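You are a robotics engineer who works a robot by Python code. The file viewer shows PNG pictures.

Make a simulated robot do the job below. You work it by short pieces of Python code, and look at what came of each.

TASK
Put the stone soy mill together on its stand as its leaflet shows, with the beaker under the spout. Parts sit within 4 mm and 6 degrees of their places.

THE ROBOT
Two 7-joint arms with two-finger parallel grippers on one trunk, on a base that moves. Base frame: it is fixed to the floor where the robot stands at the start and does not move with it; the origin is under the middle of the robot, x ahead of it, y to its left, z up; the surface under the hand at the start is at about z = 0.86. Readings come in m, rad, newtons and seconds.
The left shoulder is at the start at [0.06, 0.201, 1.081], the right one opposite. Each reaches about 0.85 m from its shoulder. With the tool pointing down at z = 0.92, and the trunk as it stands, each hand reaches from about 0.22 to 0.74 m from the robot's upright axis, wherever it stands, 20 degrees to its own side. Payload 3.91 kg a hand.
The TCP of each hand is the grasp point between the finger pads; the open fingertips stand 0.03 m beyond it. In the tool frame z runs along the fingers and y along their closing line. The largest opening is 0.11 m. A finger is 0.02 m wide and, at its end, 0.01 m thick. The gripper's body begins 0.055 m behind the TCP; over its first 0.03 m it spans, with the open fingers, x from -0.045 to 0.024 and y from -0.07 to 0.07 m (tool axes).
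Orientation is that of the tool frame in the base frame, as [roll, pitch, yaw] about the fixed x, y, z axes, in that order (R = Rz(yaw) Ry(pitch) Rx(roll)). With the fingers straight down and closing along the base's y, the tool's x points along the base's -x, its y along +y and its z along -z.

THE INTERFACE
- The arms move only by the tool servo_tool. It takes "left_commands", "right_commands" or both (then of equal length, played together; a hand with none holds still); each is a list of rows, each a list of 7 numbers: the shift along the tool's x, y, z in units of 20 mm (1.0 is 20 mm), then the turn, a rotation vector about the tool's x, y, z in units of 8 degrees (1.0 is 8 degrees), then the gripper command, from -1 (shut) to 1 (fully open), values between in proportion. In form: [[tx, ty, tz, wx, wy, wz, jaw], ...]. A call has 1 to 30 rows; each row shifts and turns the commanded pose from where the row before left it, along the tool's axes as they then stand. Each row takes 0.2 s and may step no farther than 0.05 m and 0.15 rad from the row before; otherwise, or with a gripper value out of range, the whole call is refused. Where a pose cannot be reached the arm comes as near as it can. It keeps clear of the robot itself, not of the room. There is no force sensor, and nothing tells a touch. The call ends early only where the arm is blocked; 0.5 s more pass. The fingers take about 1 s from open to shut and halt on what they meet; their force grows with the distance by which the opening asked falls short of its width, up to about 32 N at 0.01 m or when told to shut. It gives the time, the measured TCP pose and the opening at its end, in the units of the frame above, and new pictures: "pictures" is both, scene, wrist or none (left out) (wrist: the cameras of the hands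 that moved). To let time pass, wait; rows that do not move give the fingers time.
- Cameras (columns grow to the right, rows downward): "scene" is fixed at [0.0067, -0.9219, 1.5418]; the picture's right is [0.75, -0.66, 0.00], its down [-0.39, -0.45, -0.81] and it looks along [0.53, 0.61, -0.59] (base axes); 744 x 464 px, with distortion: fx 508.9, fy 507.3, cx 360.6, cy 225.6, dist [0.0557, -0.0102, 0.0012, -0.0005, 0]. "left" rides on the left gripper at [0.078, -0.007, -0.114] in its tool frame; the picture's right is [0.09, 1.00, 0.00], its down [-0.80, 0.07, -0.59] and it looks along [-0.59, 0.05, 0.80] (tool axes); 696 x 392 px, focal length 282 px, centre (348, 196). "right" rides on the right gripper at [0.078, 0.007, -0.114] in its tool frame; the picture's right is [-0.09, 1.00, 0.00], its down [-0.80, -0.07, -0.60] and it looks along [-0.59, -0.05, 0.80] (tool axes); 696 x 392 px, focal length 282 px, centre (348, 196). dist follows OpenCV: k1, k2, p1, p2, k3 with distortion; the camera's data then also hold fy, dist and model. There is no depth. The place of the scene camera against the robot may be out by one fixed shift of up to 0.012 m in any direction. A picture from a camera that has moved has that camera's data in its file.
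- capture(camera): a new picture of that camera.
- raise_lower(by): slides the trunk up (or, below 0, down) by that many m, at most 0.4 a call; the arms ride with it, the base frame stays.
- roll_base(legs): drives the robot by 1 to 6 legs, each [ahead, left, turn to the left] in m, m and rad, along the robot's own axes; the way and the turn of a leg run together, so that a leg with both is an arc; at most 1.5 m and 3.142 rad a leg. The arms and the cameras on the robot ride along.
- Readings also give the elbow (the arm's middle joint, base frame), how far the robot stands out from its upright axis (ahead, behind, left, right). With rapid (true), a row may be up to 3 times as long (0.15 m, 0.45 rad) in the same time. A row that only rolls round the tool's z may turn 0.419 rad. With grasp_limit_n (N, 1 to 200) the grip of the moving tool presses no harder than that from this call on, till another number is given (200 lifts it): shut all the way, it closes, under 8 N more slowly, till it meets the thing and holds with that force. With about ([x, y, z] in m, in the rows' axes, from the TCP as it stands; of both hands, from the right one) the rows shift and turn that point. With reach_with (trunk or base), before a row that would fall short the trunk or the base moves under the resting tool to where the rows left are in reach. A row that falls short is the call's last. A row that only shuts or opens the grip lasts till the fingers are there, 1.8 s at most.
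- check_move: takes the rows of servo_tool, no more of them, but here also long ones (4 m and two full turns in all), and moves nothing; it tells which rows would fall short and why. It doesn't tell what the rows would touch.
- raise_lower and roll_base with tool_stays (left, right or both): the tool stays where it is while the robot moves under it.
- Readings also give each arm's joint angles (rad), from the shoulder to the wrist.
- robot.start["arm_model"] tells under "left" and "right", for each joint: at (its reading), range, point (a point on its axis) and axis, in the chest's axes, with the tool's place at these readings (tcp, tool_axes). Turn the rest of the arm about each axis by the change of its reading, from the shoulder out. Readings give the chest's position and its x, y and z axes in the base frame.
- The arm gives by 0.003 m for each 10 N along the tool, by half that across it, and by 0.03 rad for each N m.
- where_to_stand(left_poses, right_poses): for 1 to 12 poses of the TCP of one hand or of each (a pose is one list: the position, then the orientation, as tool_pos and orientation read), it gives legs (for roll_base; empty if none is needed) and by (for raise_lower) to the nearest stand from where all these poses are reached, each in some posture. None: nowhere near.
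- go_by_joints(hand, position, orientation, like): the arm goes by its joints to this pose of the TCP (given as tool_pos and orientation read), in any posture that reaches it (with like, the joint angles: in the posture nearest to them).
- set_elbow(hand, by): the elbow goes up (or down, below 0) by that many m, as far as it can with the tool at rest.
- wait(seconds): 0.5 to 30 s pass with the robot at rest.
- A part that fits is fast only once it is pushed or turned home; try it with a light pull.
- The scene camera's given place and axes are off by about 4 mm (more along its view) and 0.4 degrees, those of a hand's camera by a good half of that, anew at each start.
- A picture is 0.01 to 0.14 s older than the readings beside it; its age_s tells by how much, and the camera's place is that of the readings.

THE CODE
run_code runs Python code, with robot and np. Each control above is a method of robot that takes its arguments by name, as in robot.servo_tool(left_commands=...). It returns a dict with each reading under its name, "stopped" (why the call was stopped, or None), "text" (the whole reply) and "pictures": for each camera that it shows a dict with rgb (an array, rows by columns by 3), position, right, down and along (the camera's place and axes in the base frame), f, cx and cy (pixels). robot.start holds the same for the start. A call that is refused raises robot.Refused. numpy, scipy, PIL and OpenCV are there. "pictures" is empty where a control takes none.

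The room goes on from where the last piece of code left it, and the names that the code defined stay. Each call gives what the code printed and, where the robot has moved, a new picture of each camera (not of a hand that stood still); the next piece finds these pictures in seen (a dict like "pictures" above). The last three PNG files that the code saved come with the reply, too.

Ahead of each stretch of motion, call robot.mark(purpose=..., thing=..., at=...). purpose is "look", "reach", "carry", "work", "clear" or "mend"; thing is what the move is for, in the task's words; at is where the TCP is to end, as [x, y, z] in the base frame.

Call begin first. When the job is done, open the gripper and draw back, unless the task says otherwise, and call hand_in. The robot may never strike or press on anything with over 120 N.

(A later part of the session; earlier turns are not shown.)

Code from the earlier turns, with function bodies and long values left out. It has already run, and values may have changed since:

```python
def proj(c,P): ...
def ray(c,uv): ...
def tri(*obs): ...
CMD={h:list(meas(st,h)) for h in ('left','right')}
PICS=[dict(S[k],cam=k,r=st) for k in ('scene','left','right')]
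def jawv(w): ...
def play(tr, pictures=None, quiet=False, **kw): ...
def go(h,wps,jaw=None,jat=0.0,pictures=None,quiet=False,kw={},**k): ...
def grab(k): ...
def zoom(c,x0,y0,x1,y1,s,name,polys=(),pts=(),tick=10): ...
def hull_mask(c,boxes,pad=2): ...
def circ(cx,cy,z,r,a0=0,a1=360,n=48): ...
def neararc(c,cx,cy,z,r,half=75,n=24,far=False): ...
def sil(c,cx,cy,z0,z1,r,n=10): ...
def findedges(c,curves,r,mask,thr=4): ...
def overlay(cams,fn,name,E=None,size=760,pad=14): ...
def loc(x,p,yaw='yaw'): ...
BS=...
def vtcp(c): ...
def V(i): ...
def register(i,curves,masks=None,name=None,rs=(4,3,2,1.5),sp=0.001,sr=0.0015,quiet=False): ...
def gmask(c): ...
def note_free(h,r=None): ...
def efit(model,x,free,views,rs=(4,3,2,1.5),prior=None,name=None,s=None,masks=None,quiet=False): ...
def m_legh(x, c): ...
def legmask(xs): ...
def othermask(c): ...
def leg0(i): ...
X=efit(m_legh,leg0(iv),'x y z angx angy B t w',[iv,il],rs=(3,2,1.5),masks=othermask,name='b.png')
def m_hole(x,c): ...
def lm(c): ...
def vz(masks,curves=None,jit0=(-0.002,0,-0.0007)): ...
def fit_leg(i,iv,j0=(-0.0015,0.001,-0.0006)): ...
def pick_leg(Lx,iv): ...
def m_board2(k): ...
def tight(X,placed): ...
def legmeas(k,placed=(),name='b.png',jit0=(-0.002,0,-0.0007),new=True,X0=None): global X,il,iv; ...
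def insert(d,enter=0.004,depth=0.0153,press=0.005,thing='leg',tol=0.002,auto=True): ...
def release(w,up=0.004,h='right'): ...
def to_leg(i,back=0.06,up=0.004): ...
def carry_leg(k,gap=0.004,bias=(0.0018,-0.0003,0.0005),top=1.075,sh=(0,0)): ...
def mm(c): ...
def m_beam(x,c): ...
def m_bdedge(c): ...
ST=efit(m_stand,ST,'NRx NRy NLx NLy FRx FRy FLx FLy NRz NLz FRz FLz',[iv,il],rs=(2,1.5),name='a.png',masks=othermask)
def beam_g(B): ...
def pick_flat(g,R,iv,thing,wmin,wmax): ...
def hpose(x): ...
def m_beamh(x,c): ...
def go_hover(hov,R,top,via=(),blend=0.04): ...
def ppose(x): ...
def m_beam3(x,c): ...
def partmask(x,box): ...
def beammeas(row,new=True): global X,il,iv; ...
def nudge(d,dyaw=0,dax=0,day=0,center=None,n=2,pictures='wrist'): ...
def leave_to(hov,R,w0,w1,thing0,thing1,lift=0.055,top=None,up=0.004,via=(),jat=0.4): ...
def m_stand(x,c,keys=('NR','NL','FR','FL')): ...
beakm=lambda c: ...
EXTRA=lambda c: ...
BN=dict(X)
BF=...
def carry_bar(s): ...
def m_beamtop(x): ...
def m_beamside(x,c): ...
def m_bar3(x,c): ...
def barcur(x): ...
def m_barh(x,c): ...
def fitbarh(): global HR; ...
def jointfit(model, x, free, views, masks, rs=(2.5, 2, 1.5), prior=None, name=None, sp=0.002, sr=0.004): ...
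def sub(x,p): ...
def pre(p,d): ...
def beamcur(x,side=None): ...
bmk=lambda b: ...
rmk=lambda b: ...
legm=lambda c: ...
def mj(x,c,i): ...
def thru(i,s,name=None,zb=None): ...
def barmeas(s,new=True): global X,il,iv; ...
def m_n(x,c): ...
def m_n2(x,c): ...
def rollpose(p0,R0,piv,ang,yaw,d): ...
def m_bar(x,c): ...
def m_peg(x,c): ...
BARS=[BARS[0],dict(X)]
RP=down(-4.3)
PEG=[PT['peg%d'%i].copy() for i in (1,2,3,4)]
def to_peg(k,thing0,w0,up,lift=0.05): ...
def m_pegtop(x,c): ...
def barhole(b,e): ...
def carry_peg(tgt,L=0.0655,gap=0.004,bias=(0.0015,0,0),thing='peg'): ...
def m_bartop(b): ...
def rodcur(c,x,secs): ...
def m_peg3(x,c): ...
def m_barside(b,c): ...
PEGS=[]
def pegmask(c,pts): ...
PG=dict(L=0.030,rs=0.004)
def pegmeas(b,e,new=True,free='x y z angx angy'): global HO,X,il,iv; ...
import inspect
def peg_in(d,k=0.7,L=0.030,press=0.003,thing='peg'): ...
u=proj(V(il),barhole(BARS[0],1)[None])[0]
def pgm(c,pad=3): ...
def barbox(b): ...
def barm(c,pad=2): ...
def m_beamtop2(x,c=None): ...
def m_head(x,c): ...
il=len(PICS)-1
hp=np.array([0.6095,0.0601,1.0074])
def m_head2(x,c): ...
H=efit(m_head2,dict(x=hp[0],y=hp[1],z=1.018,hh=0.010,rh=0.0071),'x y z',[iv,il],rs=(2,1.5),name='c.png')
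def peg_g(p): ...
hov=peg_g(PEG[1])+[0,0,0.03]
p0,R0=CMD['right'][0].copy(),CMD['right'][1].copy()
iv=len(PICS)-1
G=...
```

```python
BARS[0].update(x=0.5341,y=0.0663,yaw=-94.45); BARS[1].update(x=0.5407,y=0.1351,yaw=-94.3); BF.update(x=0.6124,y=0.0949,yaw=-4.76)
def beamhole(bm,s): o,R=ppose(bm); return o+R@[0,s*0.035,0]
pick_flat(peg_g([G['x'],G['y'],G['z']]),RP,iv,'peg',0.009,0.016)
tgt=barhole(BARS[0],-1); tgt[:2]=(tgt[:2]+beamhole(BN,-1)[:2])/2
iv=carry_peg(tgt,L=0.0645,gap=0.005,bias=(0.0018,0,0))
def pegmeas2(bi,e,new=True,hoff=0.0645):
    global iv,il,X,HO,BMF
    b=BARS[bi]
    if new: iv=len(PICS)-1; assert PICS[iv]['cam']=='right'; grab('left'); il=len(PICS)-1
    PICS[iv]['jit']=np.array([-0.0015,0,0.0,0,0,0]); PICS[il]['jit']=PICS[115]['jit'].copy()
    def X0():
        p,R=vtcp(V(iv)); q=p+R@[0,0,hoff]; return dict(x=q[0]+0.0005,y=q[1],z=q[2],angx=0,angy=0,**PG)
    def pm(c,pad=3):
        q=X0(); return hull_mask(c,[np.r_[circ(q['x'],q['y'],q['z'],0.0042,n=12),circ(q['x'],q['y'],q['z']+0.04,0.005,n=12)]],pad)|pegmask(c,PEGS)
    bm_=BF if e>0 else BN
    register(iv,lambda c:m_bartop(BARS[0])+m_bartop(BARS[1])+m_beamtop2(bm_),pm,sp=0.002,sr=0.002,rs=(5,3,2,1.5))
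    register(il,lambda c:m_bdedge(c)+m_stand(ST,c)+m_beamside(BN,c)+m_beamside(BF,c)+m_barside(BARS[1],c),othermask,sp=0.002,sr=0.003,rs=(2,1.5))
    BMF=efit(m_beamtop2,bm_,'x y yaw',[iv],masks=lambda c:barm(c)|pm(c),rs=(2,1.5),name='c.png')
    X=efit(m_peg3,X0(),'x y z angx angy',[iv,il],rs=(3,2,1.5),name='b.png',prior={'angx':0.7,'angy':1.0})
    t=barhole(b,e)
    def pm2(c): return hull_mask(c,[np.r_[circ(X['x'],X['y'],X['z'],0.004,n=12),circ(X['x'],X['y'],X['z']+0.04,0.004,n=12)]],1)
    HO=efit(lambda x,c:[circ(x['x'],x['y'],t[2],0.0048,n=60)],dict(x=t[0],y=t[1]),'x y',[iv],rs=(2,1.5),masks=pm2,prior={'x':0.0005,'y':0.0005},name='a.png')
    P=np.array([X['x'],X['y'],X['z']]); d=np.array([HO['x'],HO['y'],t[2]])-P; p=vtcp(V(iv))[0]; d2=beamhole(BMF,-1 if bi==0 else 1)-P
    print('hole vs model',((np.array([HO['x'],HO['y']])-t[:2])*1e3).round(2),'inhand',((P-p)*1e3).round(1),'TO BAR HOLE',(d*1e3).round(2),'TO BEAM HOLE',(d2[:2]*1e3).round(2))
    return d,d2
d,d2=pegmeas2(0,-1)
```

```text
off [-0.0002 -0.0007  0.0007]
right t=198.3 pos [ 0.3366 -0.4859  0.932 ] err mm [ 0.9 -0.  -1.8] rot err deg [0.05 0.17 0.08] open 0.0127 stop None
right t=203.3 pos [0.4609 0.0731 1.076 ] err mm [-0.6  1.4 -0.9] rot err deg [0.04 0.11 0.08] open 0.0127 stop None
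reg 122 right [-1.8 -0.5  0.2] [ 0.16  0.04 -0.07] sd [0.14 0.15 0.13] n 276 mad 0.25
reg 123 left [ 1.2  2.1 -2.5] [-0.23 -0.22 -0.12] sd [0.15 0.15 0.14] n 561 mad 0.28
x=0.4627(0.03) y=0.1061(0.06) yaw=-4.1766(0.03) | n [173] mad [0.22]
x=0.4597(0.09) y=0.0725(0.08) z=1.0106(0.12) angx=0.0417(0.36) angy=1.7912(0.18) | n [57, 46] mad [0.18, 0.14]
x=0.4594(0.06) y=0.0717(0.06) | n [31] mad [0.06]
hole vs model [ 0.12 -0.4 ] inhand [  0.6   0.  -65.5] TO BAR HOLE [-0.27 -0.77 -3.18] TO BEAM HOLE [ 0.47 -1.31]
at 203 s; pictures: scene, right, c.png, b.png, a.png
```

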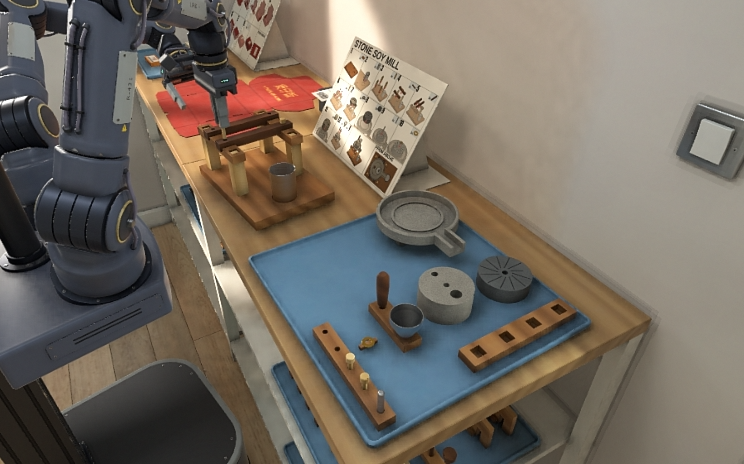

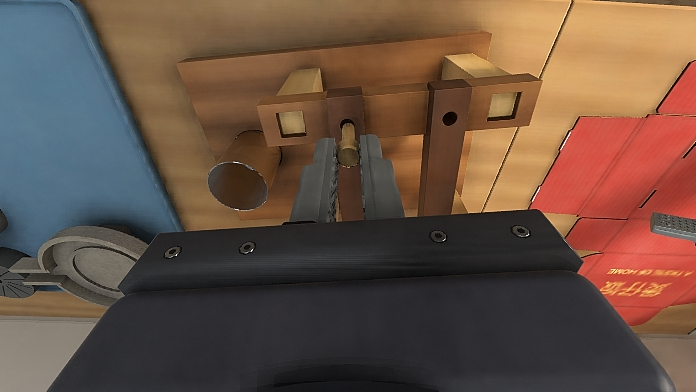

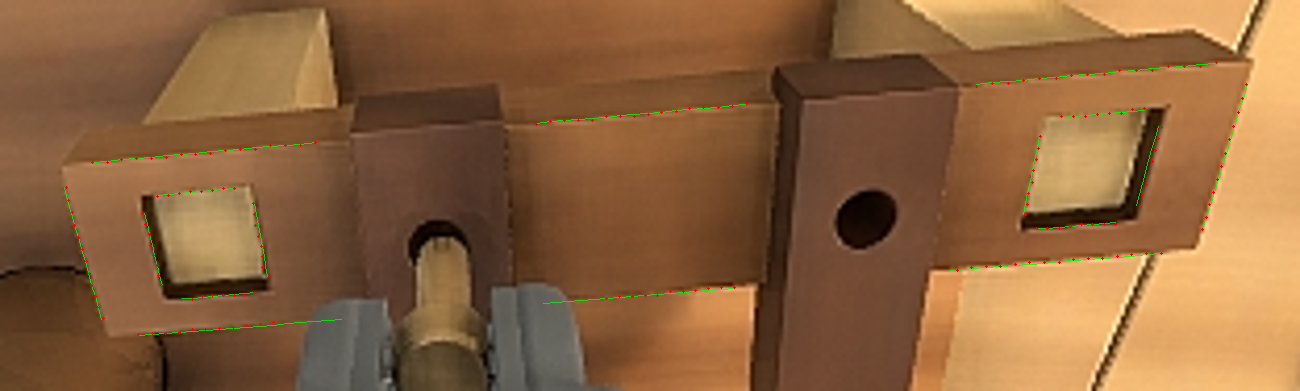

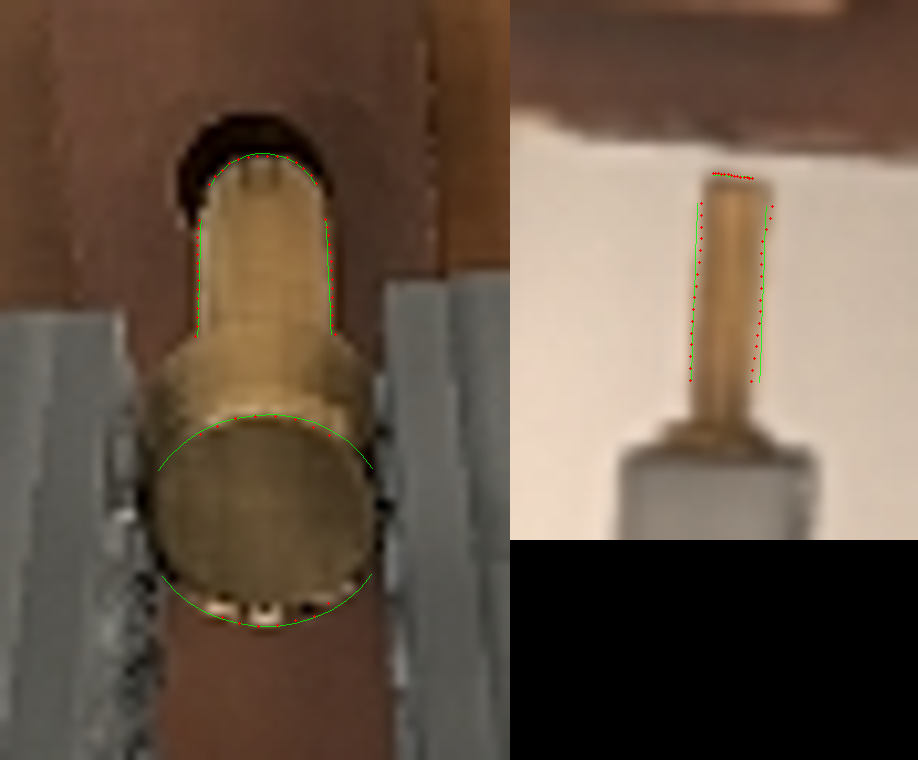

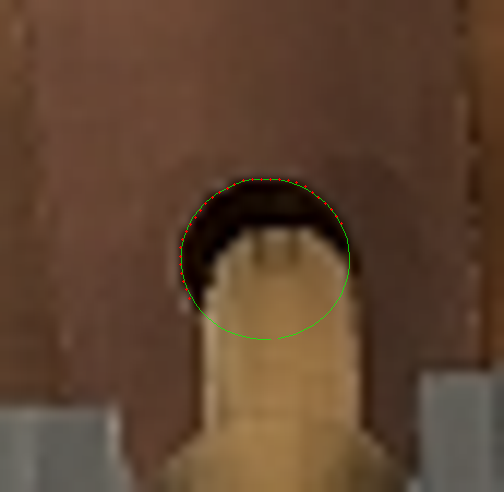

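```python
def peg_where(e,iv0,X):
    # where the peg's tip is now, from the newest hand picture (the peg rides with the hand)
    k=len(PICS)-1; assert PICS[k]['cam']=='right'; PICS[k]['jit']=PICS[iv0]['jit'].copy()
    p,R=vtcp(V(iv0)); l=R.T@(np.array([X['x'],X['y'],X['z']])-p)
    def tip(): p,R=vtcp(V(k)); return p+R@l
    def pm(c):
        q=tip(); return hull_mask(c,[np.r_[circ(q[0],q[1],max(q[2],1.0074),0.005,n=12),circ(q[0],q[1],q[2]+0.04,0.0072,n=12)]],3)|pegmask(c,PEGS)
    register(k,lambda c:m_bartop(BARS[0])+m_bartop(BARS[1])+m_beamtop2(BF if e>0 else BN),pm,sp=0.002,sr=0.002,rs=(5,3,2,1.5),quiet=True)
    return tip()
def peg_in2(d,d2,e,k=0.7,bi=0):
    P0=np.array([X['x'],X['y'],X['z']]); hb=P0+d; hm=P0+d2; iv0=iv
    p0,R=CMD['right'][0].copy(),CMD['right'][1].copy(); m=0.7*d+0.3*d2; dd=np.array([m[0],m[1],0])*k; gap=-d[2]
    robot.mark(purpose='carry',thing='peg',at=(p0+dd-[0,0,gap+0.03]).tolist())
    zs=[0.0005,max(gap-0.001,0.0015),gap+0.0015,gap+0.005]
    r=play({'right':([(p0+dd-[0,0,z],R) for z in zs],[-1]*4)},pictures='wrist')
    q=peg_where(e,iv0,X); dep=1.0074-q[2]; print('depth',round(dep*1e3,1),'to bar hole',((hb-q)[:2]*1e3).round(2),'to beam hole',((hm-q)[:2]*1e3).round(2))
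    if dep<0.0025: return False
    p1=CMD['right'][0].copy(); dd=np.r_[(hm-q)[:2]*0.7,0]
    r=go('right',[(p1+dd-[0,0,0.006],R),(p1+dd-[0,0,0.0245-dep],R)],v=0.008,blend=0.002,pictures='wrist')
    q=peg_where(e,iv0,X); dep=1.0074-q[2]; print('depth',round(dep*1e3,1),'to beam hole',((hm-q)[:2]*1e3).round(2))
    if dep<0.0218: return False
    p1=CMD['right'][0].copy(); robot.mark(purpose='work',thing='peg',at=(p1-[0,0,0.03-dep]).tolist())
    r=go('right',[(p1-[0,0,0.030-dep+0.0035],R)],v=0.005,pictures='wrist')
    q=peg_where(e,iv0,X); dep=1.0074-q[2]; print('depth',round(dep*1e3,1))
    return True
print(peg_in2(d,d2,-1))
```

```text
right t=204.9 pos [0.4611 0.0726 1.0676] err mm [-0.4  1.6 -1.1] rot err deg [0.04 0.11 0.08] open 0.0127 stop None
depth 5.0 to bar hole [0.11 0.4 ] to beam hole [ 0.85 -0.13]
right t=206.2 pos [0.4611 0.0714 1.0487] err mm [-1.   0.5 -0.6] rot err deg [0.04 0.11 0.08] open 0.0127 stop None
depth 24.3 to beam hole [0.82 0.37]
right t=207.2 pos [0.4614 0.0716 1.0428] err mm [-0.7  0.7  2.7] rot err deg [0.05 0.17 0.08] open 0.0127 stop None
depth 30.0
True
at 207 s; pictures: scene, right
```

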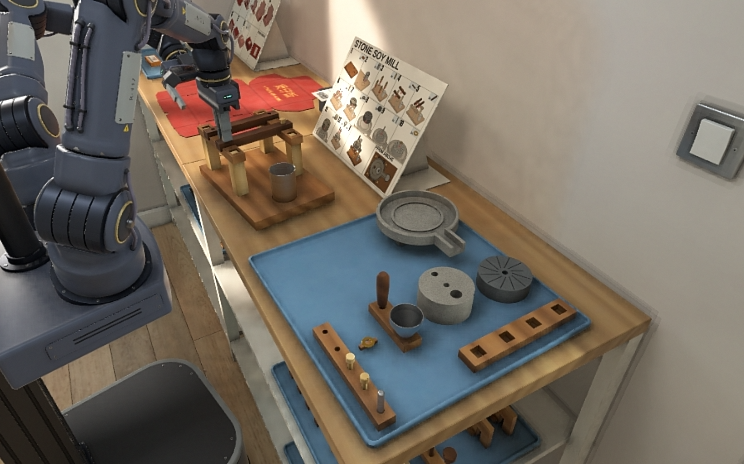

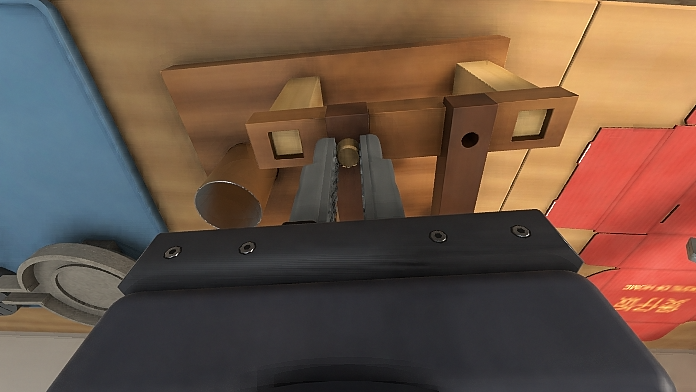

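```python
PEGS.append(np.array([0.4596,0.0713,1.0074]))
def peg_cycle(k,bi,e,bias):
    global iv,G
    iv=to_peg(k,'peg',0.031,0.003,lift=0.045)
    G=efit(m_pegtop,dict(x=PEG[k][0],y=PEG[k][1],z=PEG[k][2],rh=0.0071,hh=0.010,rs=0.004),'x y z',[iv],prior={'z':0.0005})
    assert abs(G['x']-PEG[k][0])<0.002 and abs(G['y']-PEG[k][1])<0.002
    pick_flat(peg_g([G['x'],G['y'],G['z']]),RP,iv,'peg',0.009,0.016)
    tgt=barhole(BARS[bi],e); tgt[:2]=(tgt[:2]+beamhole(BF if e>0 else BN,-1 if bi==0 else 1)[:2])/2
    iv=carry_peg(tgt,L=0.0655,gap=0.0055,bias=bias)
    return pegmeas2(bi,e,hoff=0.0655)
d,d2=peg_cycle(2,1,1,(0.0022,0,0.0005))
```

```text
open 0.0306
right t=213.3 pos [ 0.3271 -0.5261  0.9613] err mm [-1.3  1.3 -1.8] rot err deg [ 0.15  0.05 -0.03] open 0.0306 stop None
x=0.3290(0.20) y=-0.5277(0.06) z=0.9086(0.44) | n [66] mad [0.21]
off [ 0.0015 -0.0009  0.0021]
right t=215.3 pos [ 0.3281 -0.5276  0.9349] err mm [-2.4  1.1 -0.2] rot err deg [0.05 0.17 0.08] open 0.0127 stop None
right t=221.6 pos [0.6164 0.1296 1.078 ] err mm [-1.2 -0.  -0.9] rot err deg [ 0.05  0.17 -0.03] open 0.0128 stop None
reg 128 right [-2.3 -0.9  0. ] [ 0.21 -0.12 -0.38] sd [0.16 0.1  0.12] n 250 mad 0.21
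reg 129 left [ 1.5  1.9 -2.4] [-0.19 -0.21 -0.18] sd [0.15 0.15 0.14] n 567 mad 0.25
x=0.6124(0.03) y=0.0949(0.04) yaw=-4.7183(0.03) | n [171] mad [0.18]
x=0.6139(0.09) y=0.1299(0.07) z=1.0116(0.11) angx=0.0608(0.28) angy=0.1968(0.16) | n [59, 46] mad [0.14, 0.45]
x=0.6155(0.50) y=0.1295(0.50) | n [0] mad [None]
hole vs model [0. 0.] inhand [ -0.3   0.3 -66.1] TO BAR HOLE [ 1.63 -0.43 -4.18] TO BEAM HOLE [ 1.4  -0.12]
at 222 s; pictures: scene, right, c.png, b.png, a.png
```

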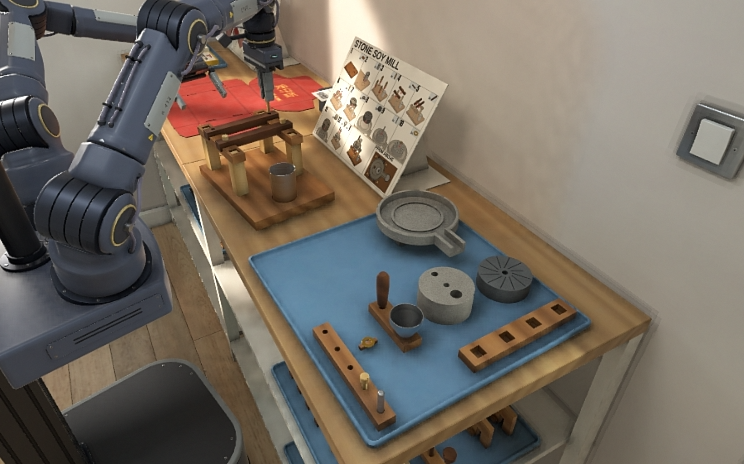

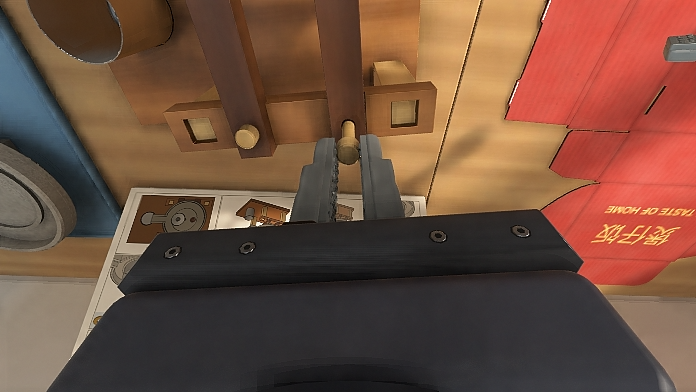

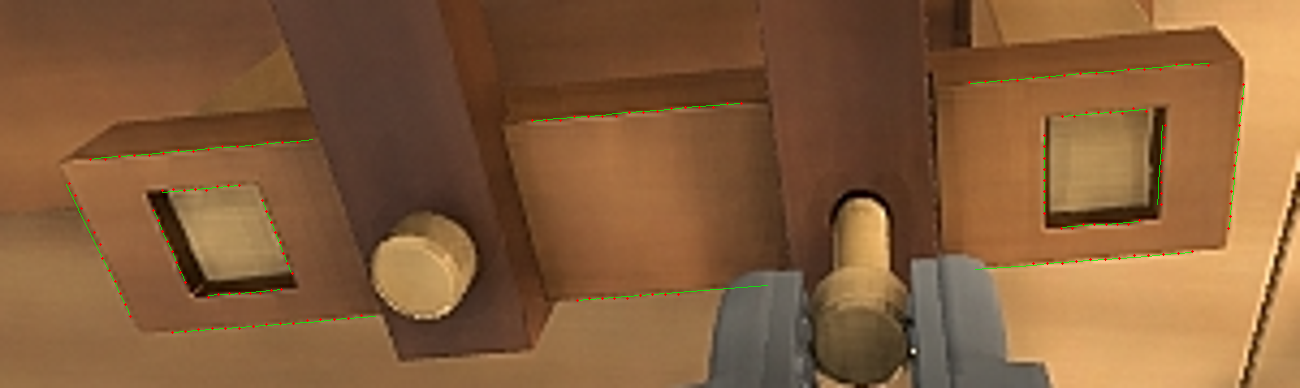

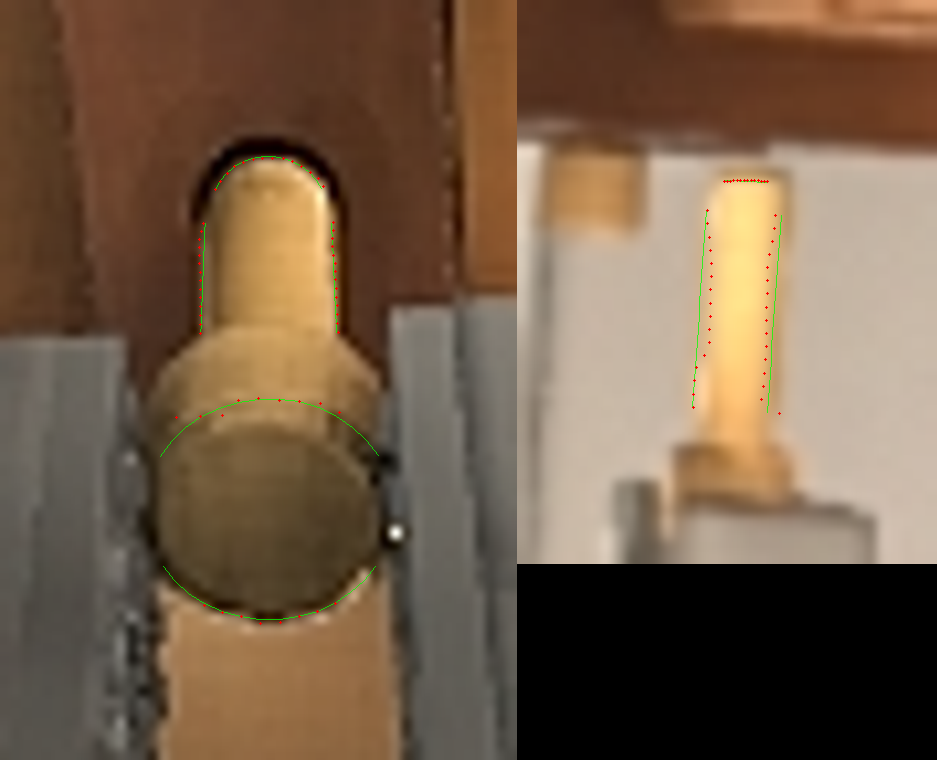

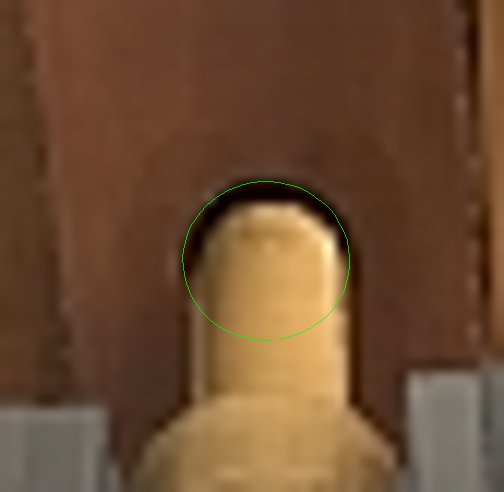

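```python
print(peg_in2(d,d2,1,k=0.9,bi=1))
```

```text
right t=222.8 pos [0.6172 0.1285 1.0688] err mm [-1.8 -0.8 -0.9] rot err deg [ 0.05  0.17 -0.03] open 0.0128 stop None
depth 4.8 to bar hole [-0.06  0.64] to beam hole [-0.28  0.94]
right t=224.3 pos [0.6171 0.1305 1.0488] err mm [-1.7  0.5 -1.2] rot err deg [0.05 0.17 0.08] open 0.0128 stop None
depth 24.7 to beam hole [-0.31 -0.23]
right t=225.1 pos [0.6168 0.1306 1.0445] err mm [-2.   0.6  3.3] rot err deg [0.04 0.05 0.08] open 0.0128 stop None
depth 28.6
True
at 225 s; pictures: scene, right
```

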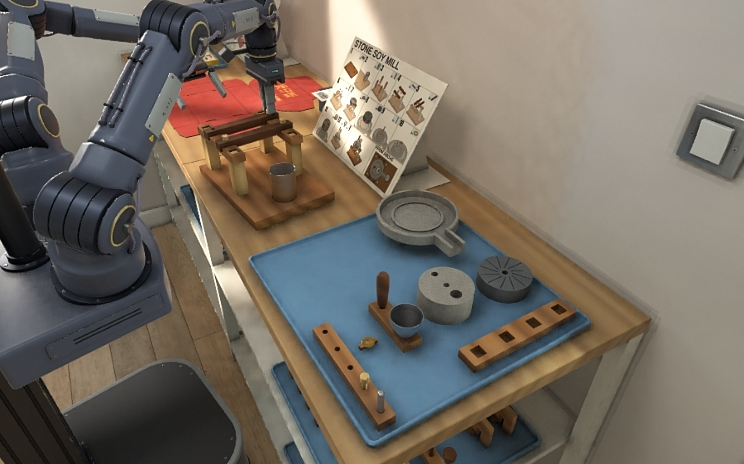

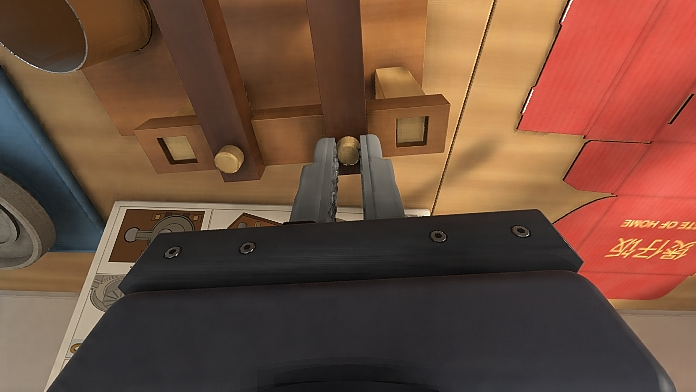

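```python
grab('left'); il=len(PICS)-1; zoom(PICS[il],355,170,415,220,14,'a.png')
```

```text
at 225 s; pictures: a.png
```

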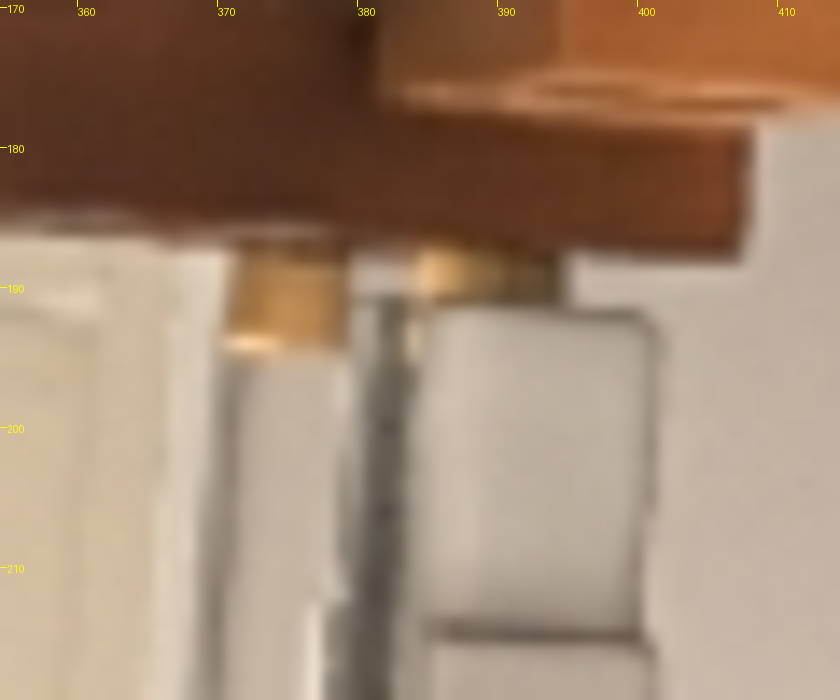

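```python
PEGS.append(np.array([0.6155,0.1298,1.0074]))
d,d2=peg_cycle(3,1,-1,(0.0020,-0.0006,0.0005))
```

```text
open 0.0309
right t=231.8 pos [ 0.3205 -0.5681  0.959 ] err mm [-0.2  1.3 -4.2] rot err deg [ 0.04  0.05 -0.03] open 0.0309 stop None
x=0.3216(0.20) y=-0.5702(0.06) z=0.9084(0.43) | n [66] mad [0.17]
off [ 0.0008 -0.0009  0.0037]
right t=233.5 pos [ 0.3221 -0.5702  0.9352] err mm [-0.3  0.9 -1.4] rot err deg [ 0.05  0.17 -0.03] open 0.0124 stop None
right t=239.6 pos [0.4655 0.1409 1.0783] err mm [-2.1  0.6 -0.6] rot err deg [ 0.05  0.17 -0.03] open 0.0121 stop None
reg 135 right [-1.9  0.4  0.1] [-0.11  0.02 -0.08] sd [0.15 0.17 0.15] n 230 mad 0.24
reg 136 left [ 1.   1.5 -2.3] [-0.22 -0.25 -0.09] sd [0.16 0.16 0.13] n 558 mad 0.28
x=0.4627(0.03) y=0.1062(0.04) yaw=-4.1385(0.03) | n [172] mad [0.19]
x=0.4643(0.09) y=0.1410(0.09) z=1.0102(0.12) angx=0.0188(0.34) angy=0.0301(0.19) | n [47, 46] mad [0.12, 0.13]
x=0.4659(0.50) y=0.1407(0.50) | n [0] mad [None]
hole vs model [0. 0.] inhand [  0.6  -0.4 -68.4] TO BAR HOLE [ 1.63 -0.23 -2.8 ] TO BEAM HOLE [0.94 0.15]
at 240 s; pictures: scene, right, c.png, b.png, a.png
```

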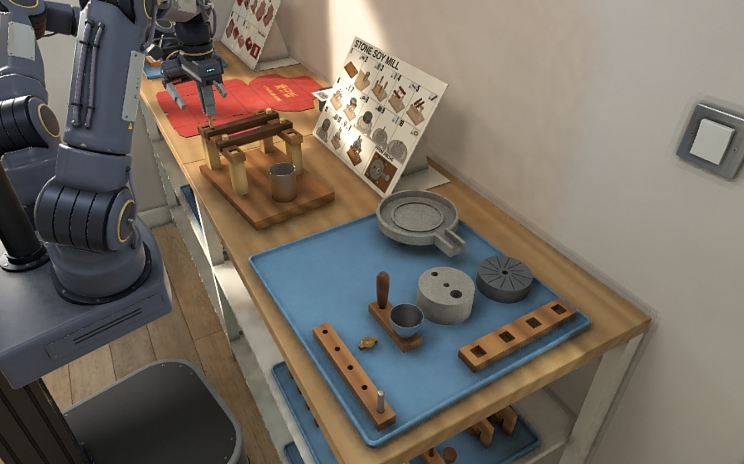

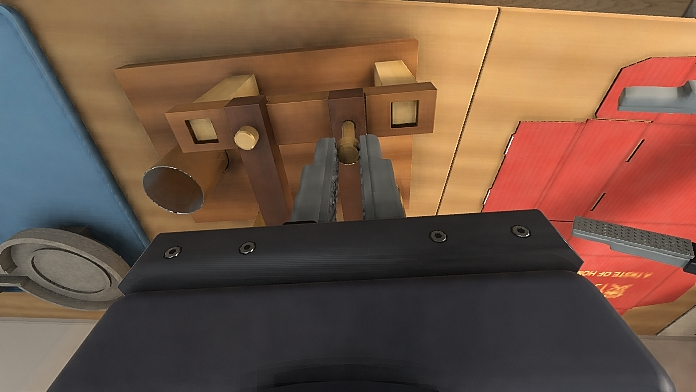

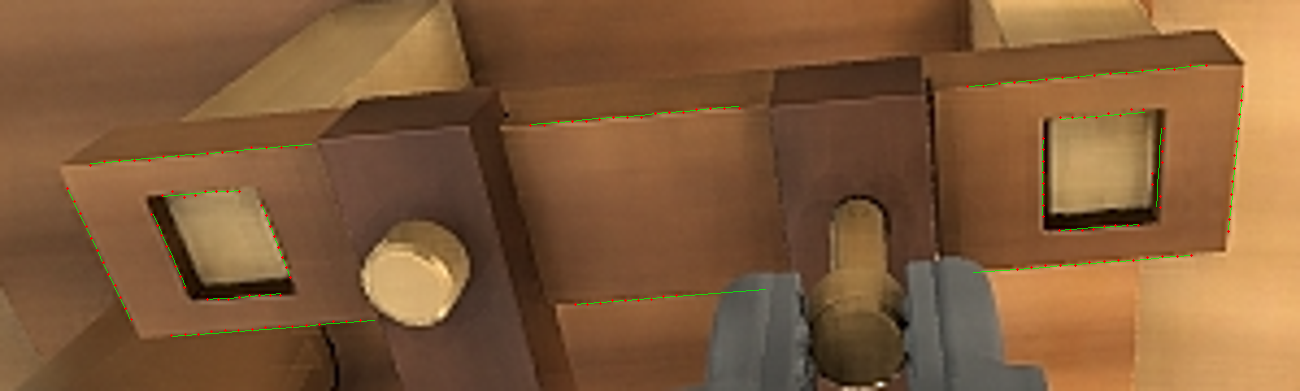

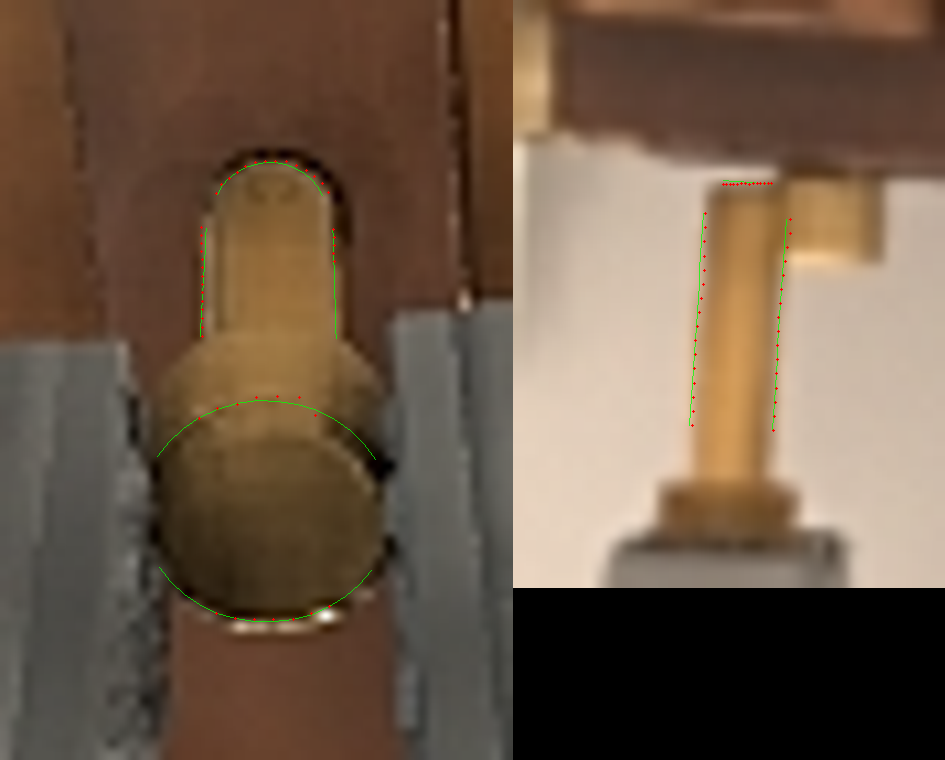

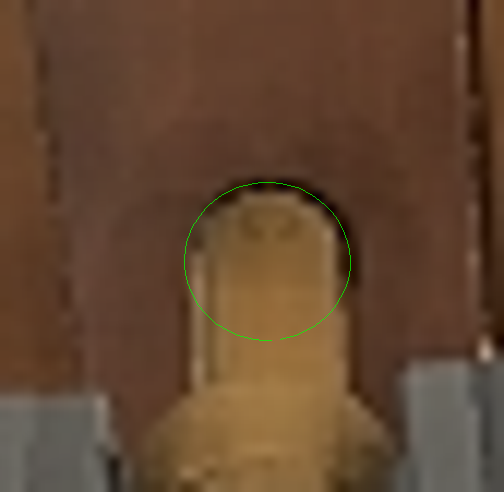

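```python
d=np.array([0.0014,0.0,d[2]])
print(peg_in2(d,d2,-1,k=0.9,bi=1))
grab('left'); il=len(PICS)-1; u=proj(V(115),barhole(BARS[1],-1)[None])[0]; zoom(PICS[il],int(u[0])-30,int(u[1])-15,int(u[0])+30,int(u[1])+35,14,'a.png')
```

```text
right t=240.8 pos [0.4666 0.1406 1.0703] err mm [-2.1  0.3 -0.8] rot err deg [ 0.05  0.17 -0.03] open 0.0126 stop None
depth 4.6 to bar hole [0.95 1.04] to beam hole [0.49 1.2 ]
right t=242.2 pos [0.4671 0.1417 1.0499] err mm [-1.9  0.5 -1.3] rot err deg [-0.08  0.18 -0.03] open 0.0126 stop None
depth 25.2 to beam hole [0.22 0.05]
right t=243.2 pos [0.4663 0.1421 1.0455] err mm [-2.7  0.9  2.6] rot err deg [ 0.05  0.17 -0.03] open 0.0126 stop None
depth 30.4
True
at 243 s; pictures: scene, right, a.png
```

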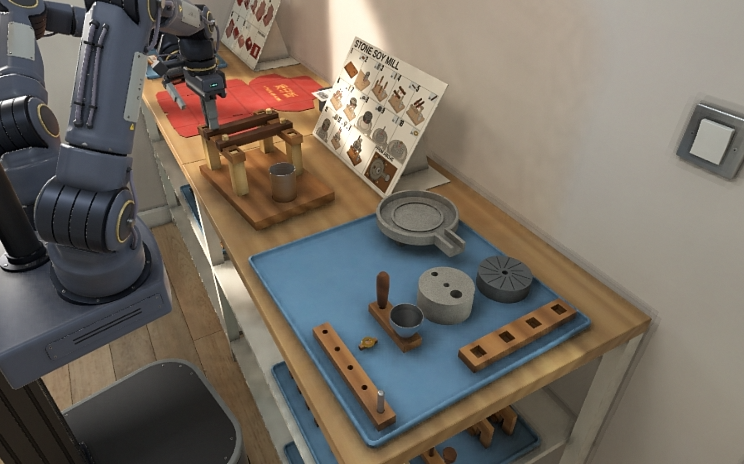

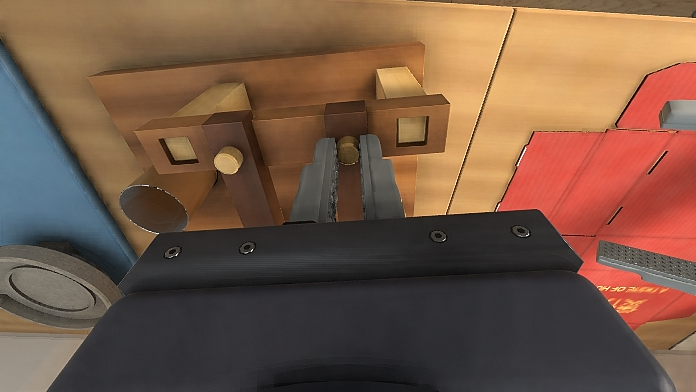

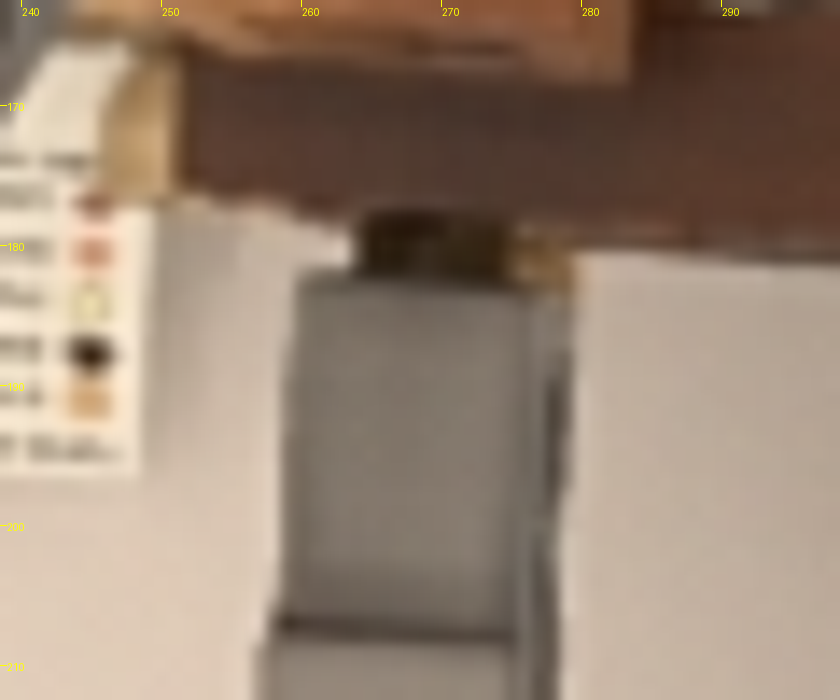

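```python
PEGS.append(np.array([0.4655,0.1412,1.0074]))
print(BS)
cands=[]
for k,c in enumerate(PICS):
    cc=V(k); P=np.array([[0.673,-0.338,0.92]]); 
    if (P[0]-cc['position'])@cc['along']<0.05: continue
    u=proj(cc,P)[0]; h,w=c['rgb'].shape[:2]
    if 0<u[0]<w and 0<u[1]<h and not gmask(cc)[int(u[1]),int(u[0])]: cands.append((k,c['cam'],u.round(),round(np.linalg.norm(P[0]-cc['position']),2)))
print(cands)
s=grab('scene'); isc=len(PICS)-1
zoom(PICS[isc],365,180,480,270,9,'a.png')
zoom(PICS[135],0,215,150,320,7,'b.png')
zoom(PICS[122],0,210,160,315,7,'c.png')
```

```text
{'x': np.float64(0.6728399228260676), 'y': np.float64(-0.3334110420825126), 'yaw': np.float64(-10.754473270028825), 'z1': np.float64(0.9208317503079905), 'z0': np.float64(0.8994592334726901), 'r': np.float64(0.08528414376109748), 'ri': np.float64(0.08566353300313381), 'sw': np.float64(0.03101221158684667), 'swi': np.float64(0.030379027466515846), 'L': np.float64(0.13345502485662047)}
[(0, 'scene', array([417., 213.]), np.float64(1.09)), (4, 'scene', array([417., 213.]), np.float64(1.09)), (7, 'scene', array([417., 213.]), np.float64(1.09)), (9, 'left', array([374., 161.]), np.float64(0.84)), (10, 'scene', array([417., 213.]), np.float64(1.09)), (12, 'left', array([373., 161.]), np.float64(0.84)), (15, 'left', array([374., 161.]), np.float64(0.84)), (17, 'left', array([374., 161.]), np.float64(0.84)), (18, 'right', array([674., 136.]), np.float64(0.44)), (19, 'left', array([374., 161.]), np.float64(0.84)), (22, 'left', array([373., 161.]), np.float64(0.85)), (24, 'left', array([373., 161.]), np.float64(0.85)), (26, 'left', array([373., 161.]), np.float64(0.85)), (29, 'left', array([373., 161.]), np.float64(0.85)), (31, 'left', array([373., 161.]), np.float64(0.85)), (33, 'left', array([373., 161.]),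 np.float64(0.85)), (35, 'left', array([373., 161.]), np.float64(0.85)), (37, 'left', array([373., 161.]), np.float64(0.85)), (40, 'left', array([374., 161.]), np.float64(0.84)), (43, 'left', array([374., 161.]), np.float64(0.84)), (45, 'left', array([373., 161.]), np.float64(0.84)), (46, 'right', array([ 14., 222.]), np.float64(0.64)), (47, 'left', array([373., 161.]), np.float64(0.85)), (48, 'right', array([ 10., 225.]), np.float64(0.64)), (49, 'right', array([ 11., 235.]), np.float64(0.64)), (50, 'left', array([373., 161.]), np.float64(0.85)), (52, 'right', array([113., 217.]), np.float64(0.53)), (53, 'left', array([373., 161.]), np.float64(0.85)), (54, 'right', array([111., 220.]), np.float64(0.52)), (56, 'left', array([374., 161.]), np.float64(0.85)), (57, 'right', array([147., 182.]), np.float64(0.58)), (58, 'left', array([374., 161.]), np.float64(0.84)), (59, 'right', array([131., 216.]), np.float64(0.23)), (60, 'scene', array([417., 213.]), np.float64(1.09)), (61, 'scene', array([417., 213.]), np.float64(1.09)), (63, 'left', array([374., 161.]), np.float64(0.84)), (65, 'left', array([373., 161.]), np.float64(0.84)), (67, 'left', array([373., 161.]), np.float64(0.84)), (69, 'left', array([373., 161.]), np.float64(0.84)), (71, 'left', array([373., 161.]), np.float64(0.84)), (73, 'left', array([373., 161.]), np.float64(0.84)), (74, 'right', array([ 45., 220.]), np.float64(0.27)), (76, 'left', array([373., 161.]), np.float64(0.84)), (78, 'left', array([374., 161.]), np.float64(0.84)), (80, 'left', array([374., 161.]), np.float64(0.84)), (82, 'left', array([374., 161.]), np.float64(0.84)), (85, 'left', array([373., 161.]), np.float64(0.84)), (87, 'left', array([373., 161.]), np.float64(0.84)), (89, 'left', array([373., 161.]), np.float64(0.84)), (91, 'left', array([373.,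 161.]), np.float64(0.84)), (95, 'left', array([374., 161.]), np.float64(0.84)), (97, 'left', array([374., 161.]), np.float64(0.84)), (100, 'left', array([374., 161.]), np.float64(0.84)), (105, 'left', array([373., 161.]), np.float64(0.84)), (110, 'right', array([ 28., 201.]), np.float64(0.51)), (111, 'left', array([374., 161.]), np.float64(0.84)), (112, 'right', array([ 20., 206.]), np.float64(0.5)), (113, 'left', array([373., 161.]), np.float64(0.84)), (114, 'right', array([  3., 216.]), np.float64(0.5)), (115, 'left', array([374., 161.]), np.float64(0.84)), (116, 'right', array([  0., 212.]), np.float64(0.49)), (118, 'left', array([374., 161.]), np.float64(0.84)), (119, 'right', array([ 21., 205.]), np.float64(0.5)), (120, 'left', array([373., 161.]), np.float64(0.84)), (123, 'left', array([374., 161.]), np.float64(0.84)), (129, 'left', array([373., 161.]), np.float64(0.84)), (133, 'left', array([373., 161.]), np.float64(0.84)), (136, 'left', array([373., 161.]), np.float64(0.84)), (140, 'left', array([374., 161.]), np.float64(0.84))]
at 243 s; pictures: a.png, b.png, c.png
```

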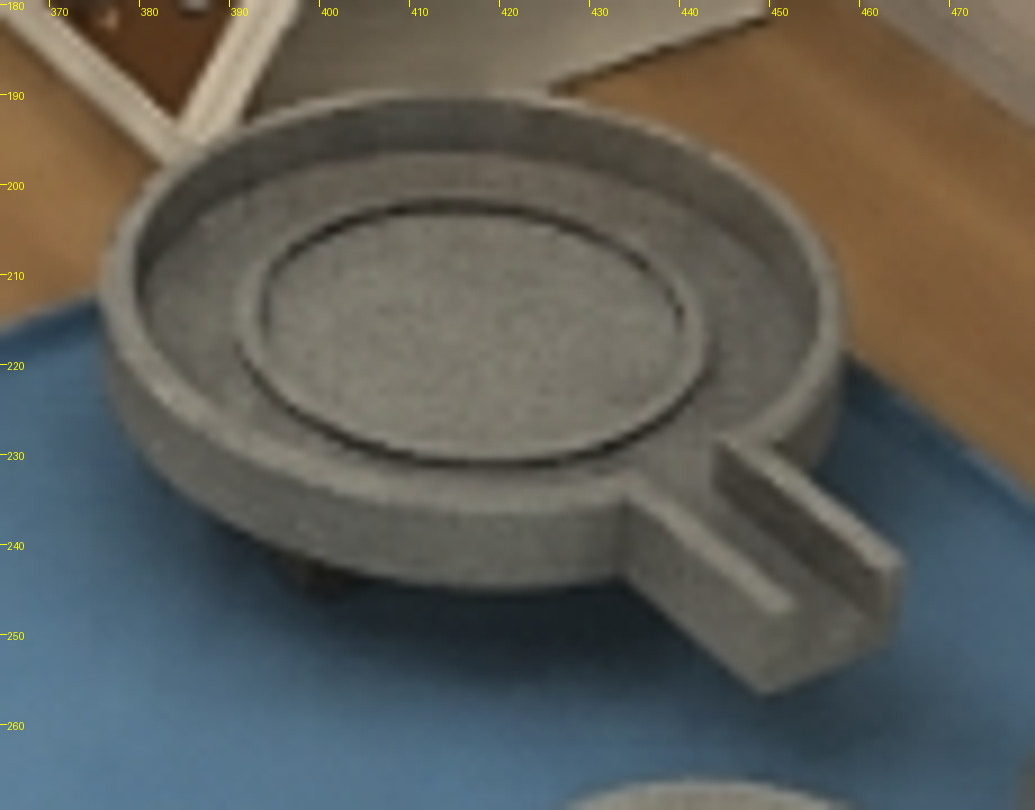

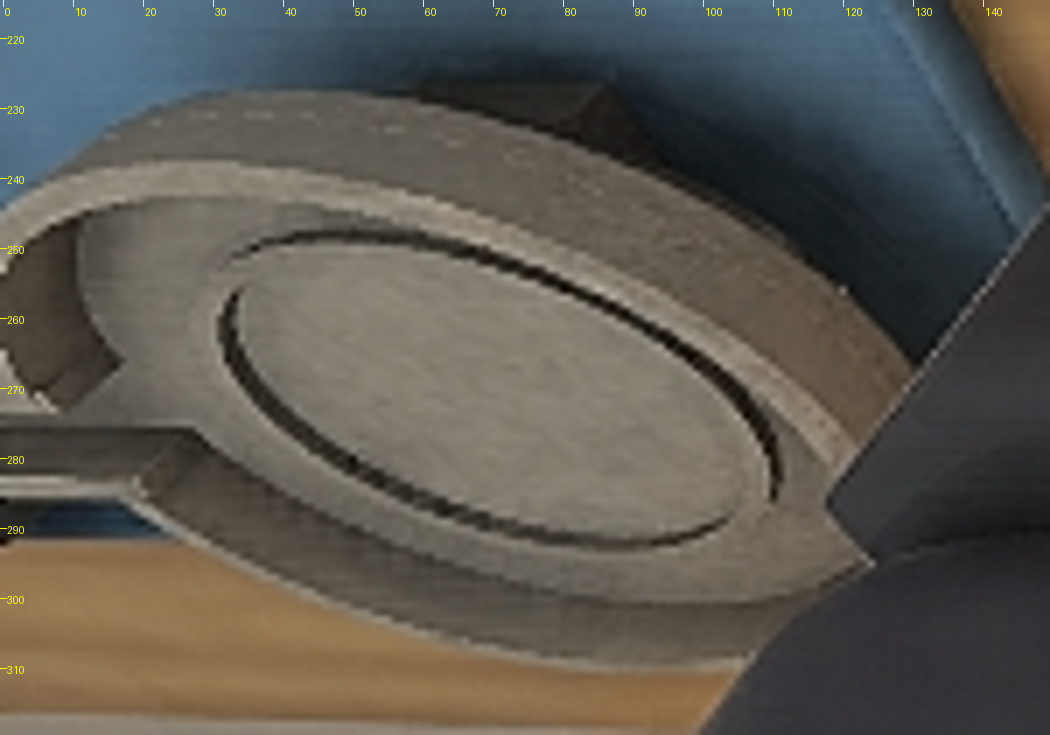

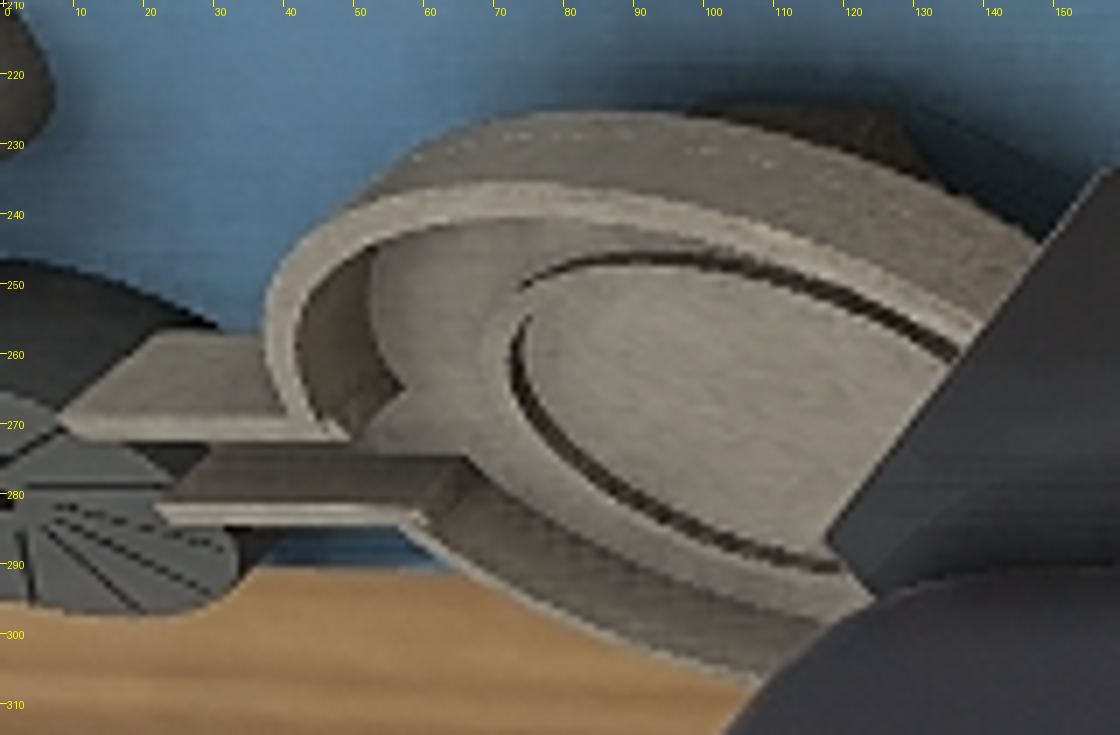

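```python
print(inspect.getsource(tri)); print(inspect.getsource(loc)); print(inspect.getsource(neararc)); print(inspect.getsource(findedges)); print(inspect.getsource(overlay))
pairs={'tipNout':((8.5,268.5),(450.5,247.5)),'tipFout':((24,284),(465,241.3)),'tipFin':((22,281.5),(463,243)),'tipNbot':((22.5,256.7),(449.5,256.5)),'jNin':((49.5,272),(434.5,232.3)),'jFin':((59,282),(444,229)),'jFfloor':((66,275),(444,235))}
for n,(a,b) in pairs.items():
    print(n,tri([(V(122),a),(V(isc),b)]))
zoom(PICS[140],300,130,450,190,7,'a.png'); zoom(PICS[59],20,130,300,300,4,'b.png'); zoom(PICS[18],590,70,696,220,6,'c.png')
```

```text
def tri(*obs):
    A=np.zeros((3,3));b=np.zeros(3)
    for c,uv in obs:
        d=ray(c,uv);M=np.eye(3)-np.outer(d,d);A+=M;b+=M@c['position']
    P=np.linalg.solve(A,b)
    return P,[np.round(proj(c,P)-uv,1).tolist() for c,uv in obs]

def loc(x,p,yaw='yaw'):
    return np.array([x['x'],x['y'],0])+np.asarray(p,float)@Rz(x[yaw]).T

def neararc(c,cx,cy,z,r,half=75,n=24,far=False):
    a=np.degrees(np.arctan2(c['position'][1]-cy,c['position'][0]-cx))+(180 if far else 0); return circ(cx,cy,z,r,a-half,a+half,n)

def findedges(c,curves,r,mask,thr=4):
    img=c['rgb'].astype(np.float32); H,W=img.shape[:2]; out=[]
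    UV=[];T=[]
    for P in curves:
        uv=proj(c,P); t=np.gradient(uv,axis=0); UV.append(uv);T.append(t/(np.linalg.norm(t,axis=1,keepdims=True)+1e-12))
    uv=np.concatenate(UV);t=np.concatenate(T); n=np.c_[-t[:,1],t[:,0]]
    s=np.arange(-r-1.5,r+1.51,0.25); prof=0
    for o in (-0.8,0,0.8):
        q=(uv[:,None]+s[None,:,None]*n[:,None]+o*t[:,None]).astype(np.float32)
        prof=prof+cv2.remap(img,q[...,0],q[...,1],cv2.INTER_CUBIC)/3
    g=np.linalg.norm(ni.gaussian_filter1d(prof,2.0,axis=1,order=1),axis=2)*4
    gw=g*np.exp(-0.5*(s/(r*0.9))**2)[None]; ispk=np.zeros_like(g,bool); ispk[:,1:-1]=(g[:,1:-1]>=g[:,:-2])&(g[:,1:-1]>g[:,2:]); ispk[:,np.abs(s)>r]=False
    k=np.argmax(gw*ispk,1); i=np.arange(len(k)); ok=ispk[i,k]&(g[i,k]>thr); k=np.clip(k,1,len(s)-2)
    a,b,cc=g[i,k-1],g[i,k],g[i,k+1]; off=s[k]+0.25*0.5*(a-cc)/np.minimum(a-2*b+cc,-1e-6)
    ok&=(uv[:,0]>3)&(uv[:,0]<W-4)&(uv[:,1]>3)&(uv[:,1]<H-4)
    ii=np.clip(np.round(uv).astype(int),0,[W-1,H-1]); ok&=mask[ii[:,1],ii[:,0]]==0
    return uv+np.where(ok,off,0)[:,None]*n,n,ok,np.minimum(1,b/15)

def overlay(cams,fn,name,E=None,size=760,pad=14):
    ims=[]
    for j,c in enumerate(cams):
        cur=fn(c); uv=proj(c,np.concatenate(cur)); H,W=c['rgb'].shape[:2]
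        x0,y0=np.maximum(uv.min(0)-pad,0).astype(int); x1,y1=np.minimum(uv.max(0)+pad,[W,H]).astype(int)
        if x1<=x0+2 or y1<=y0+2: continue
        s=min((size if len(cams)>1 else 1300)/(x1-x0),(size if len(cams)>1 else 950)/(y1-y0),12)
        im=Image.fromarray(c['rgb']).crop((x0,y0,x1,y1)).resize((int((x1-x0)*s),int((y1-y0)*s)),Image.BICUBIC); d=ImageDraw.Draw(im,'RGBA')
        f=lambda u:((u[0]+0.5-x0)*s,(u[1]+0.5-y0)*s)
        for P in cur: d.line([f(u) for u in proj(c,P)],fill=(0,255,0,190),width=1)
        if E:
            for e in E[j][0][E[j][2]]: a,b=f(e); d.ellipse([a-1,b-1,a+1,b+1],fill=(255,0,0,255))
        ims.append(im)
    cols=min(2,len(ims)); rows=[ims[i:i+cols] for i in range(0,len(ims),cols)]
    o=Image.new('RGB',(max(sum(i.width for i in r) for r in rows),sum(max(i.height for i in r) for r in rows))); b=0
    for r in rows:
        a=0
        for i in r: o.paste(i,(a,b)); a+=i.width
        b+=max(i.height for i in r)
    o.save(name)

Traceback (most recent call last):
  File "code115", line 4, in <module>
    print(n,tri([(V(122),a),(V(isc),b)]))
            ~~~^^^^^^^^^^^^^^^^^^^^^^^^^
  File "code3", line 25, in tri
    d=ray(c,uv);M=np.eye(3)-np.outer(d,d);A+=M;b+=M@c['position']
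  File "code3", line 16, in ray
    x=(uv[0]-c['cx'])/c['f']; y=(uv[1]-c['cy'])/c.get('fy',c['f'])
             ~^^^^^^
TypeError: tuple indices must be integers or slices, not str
at 243 s; pictures: none, as the robot has not moved
```

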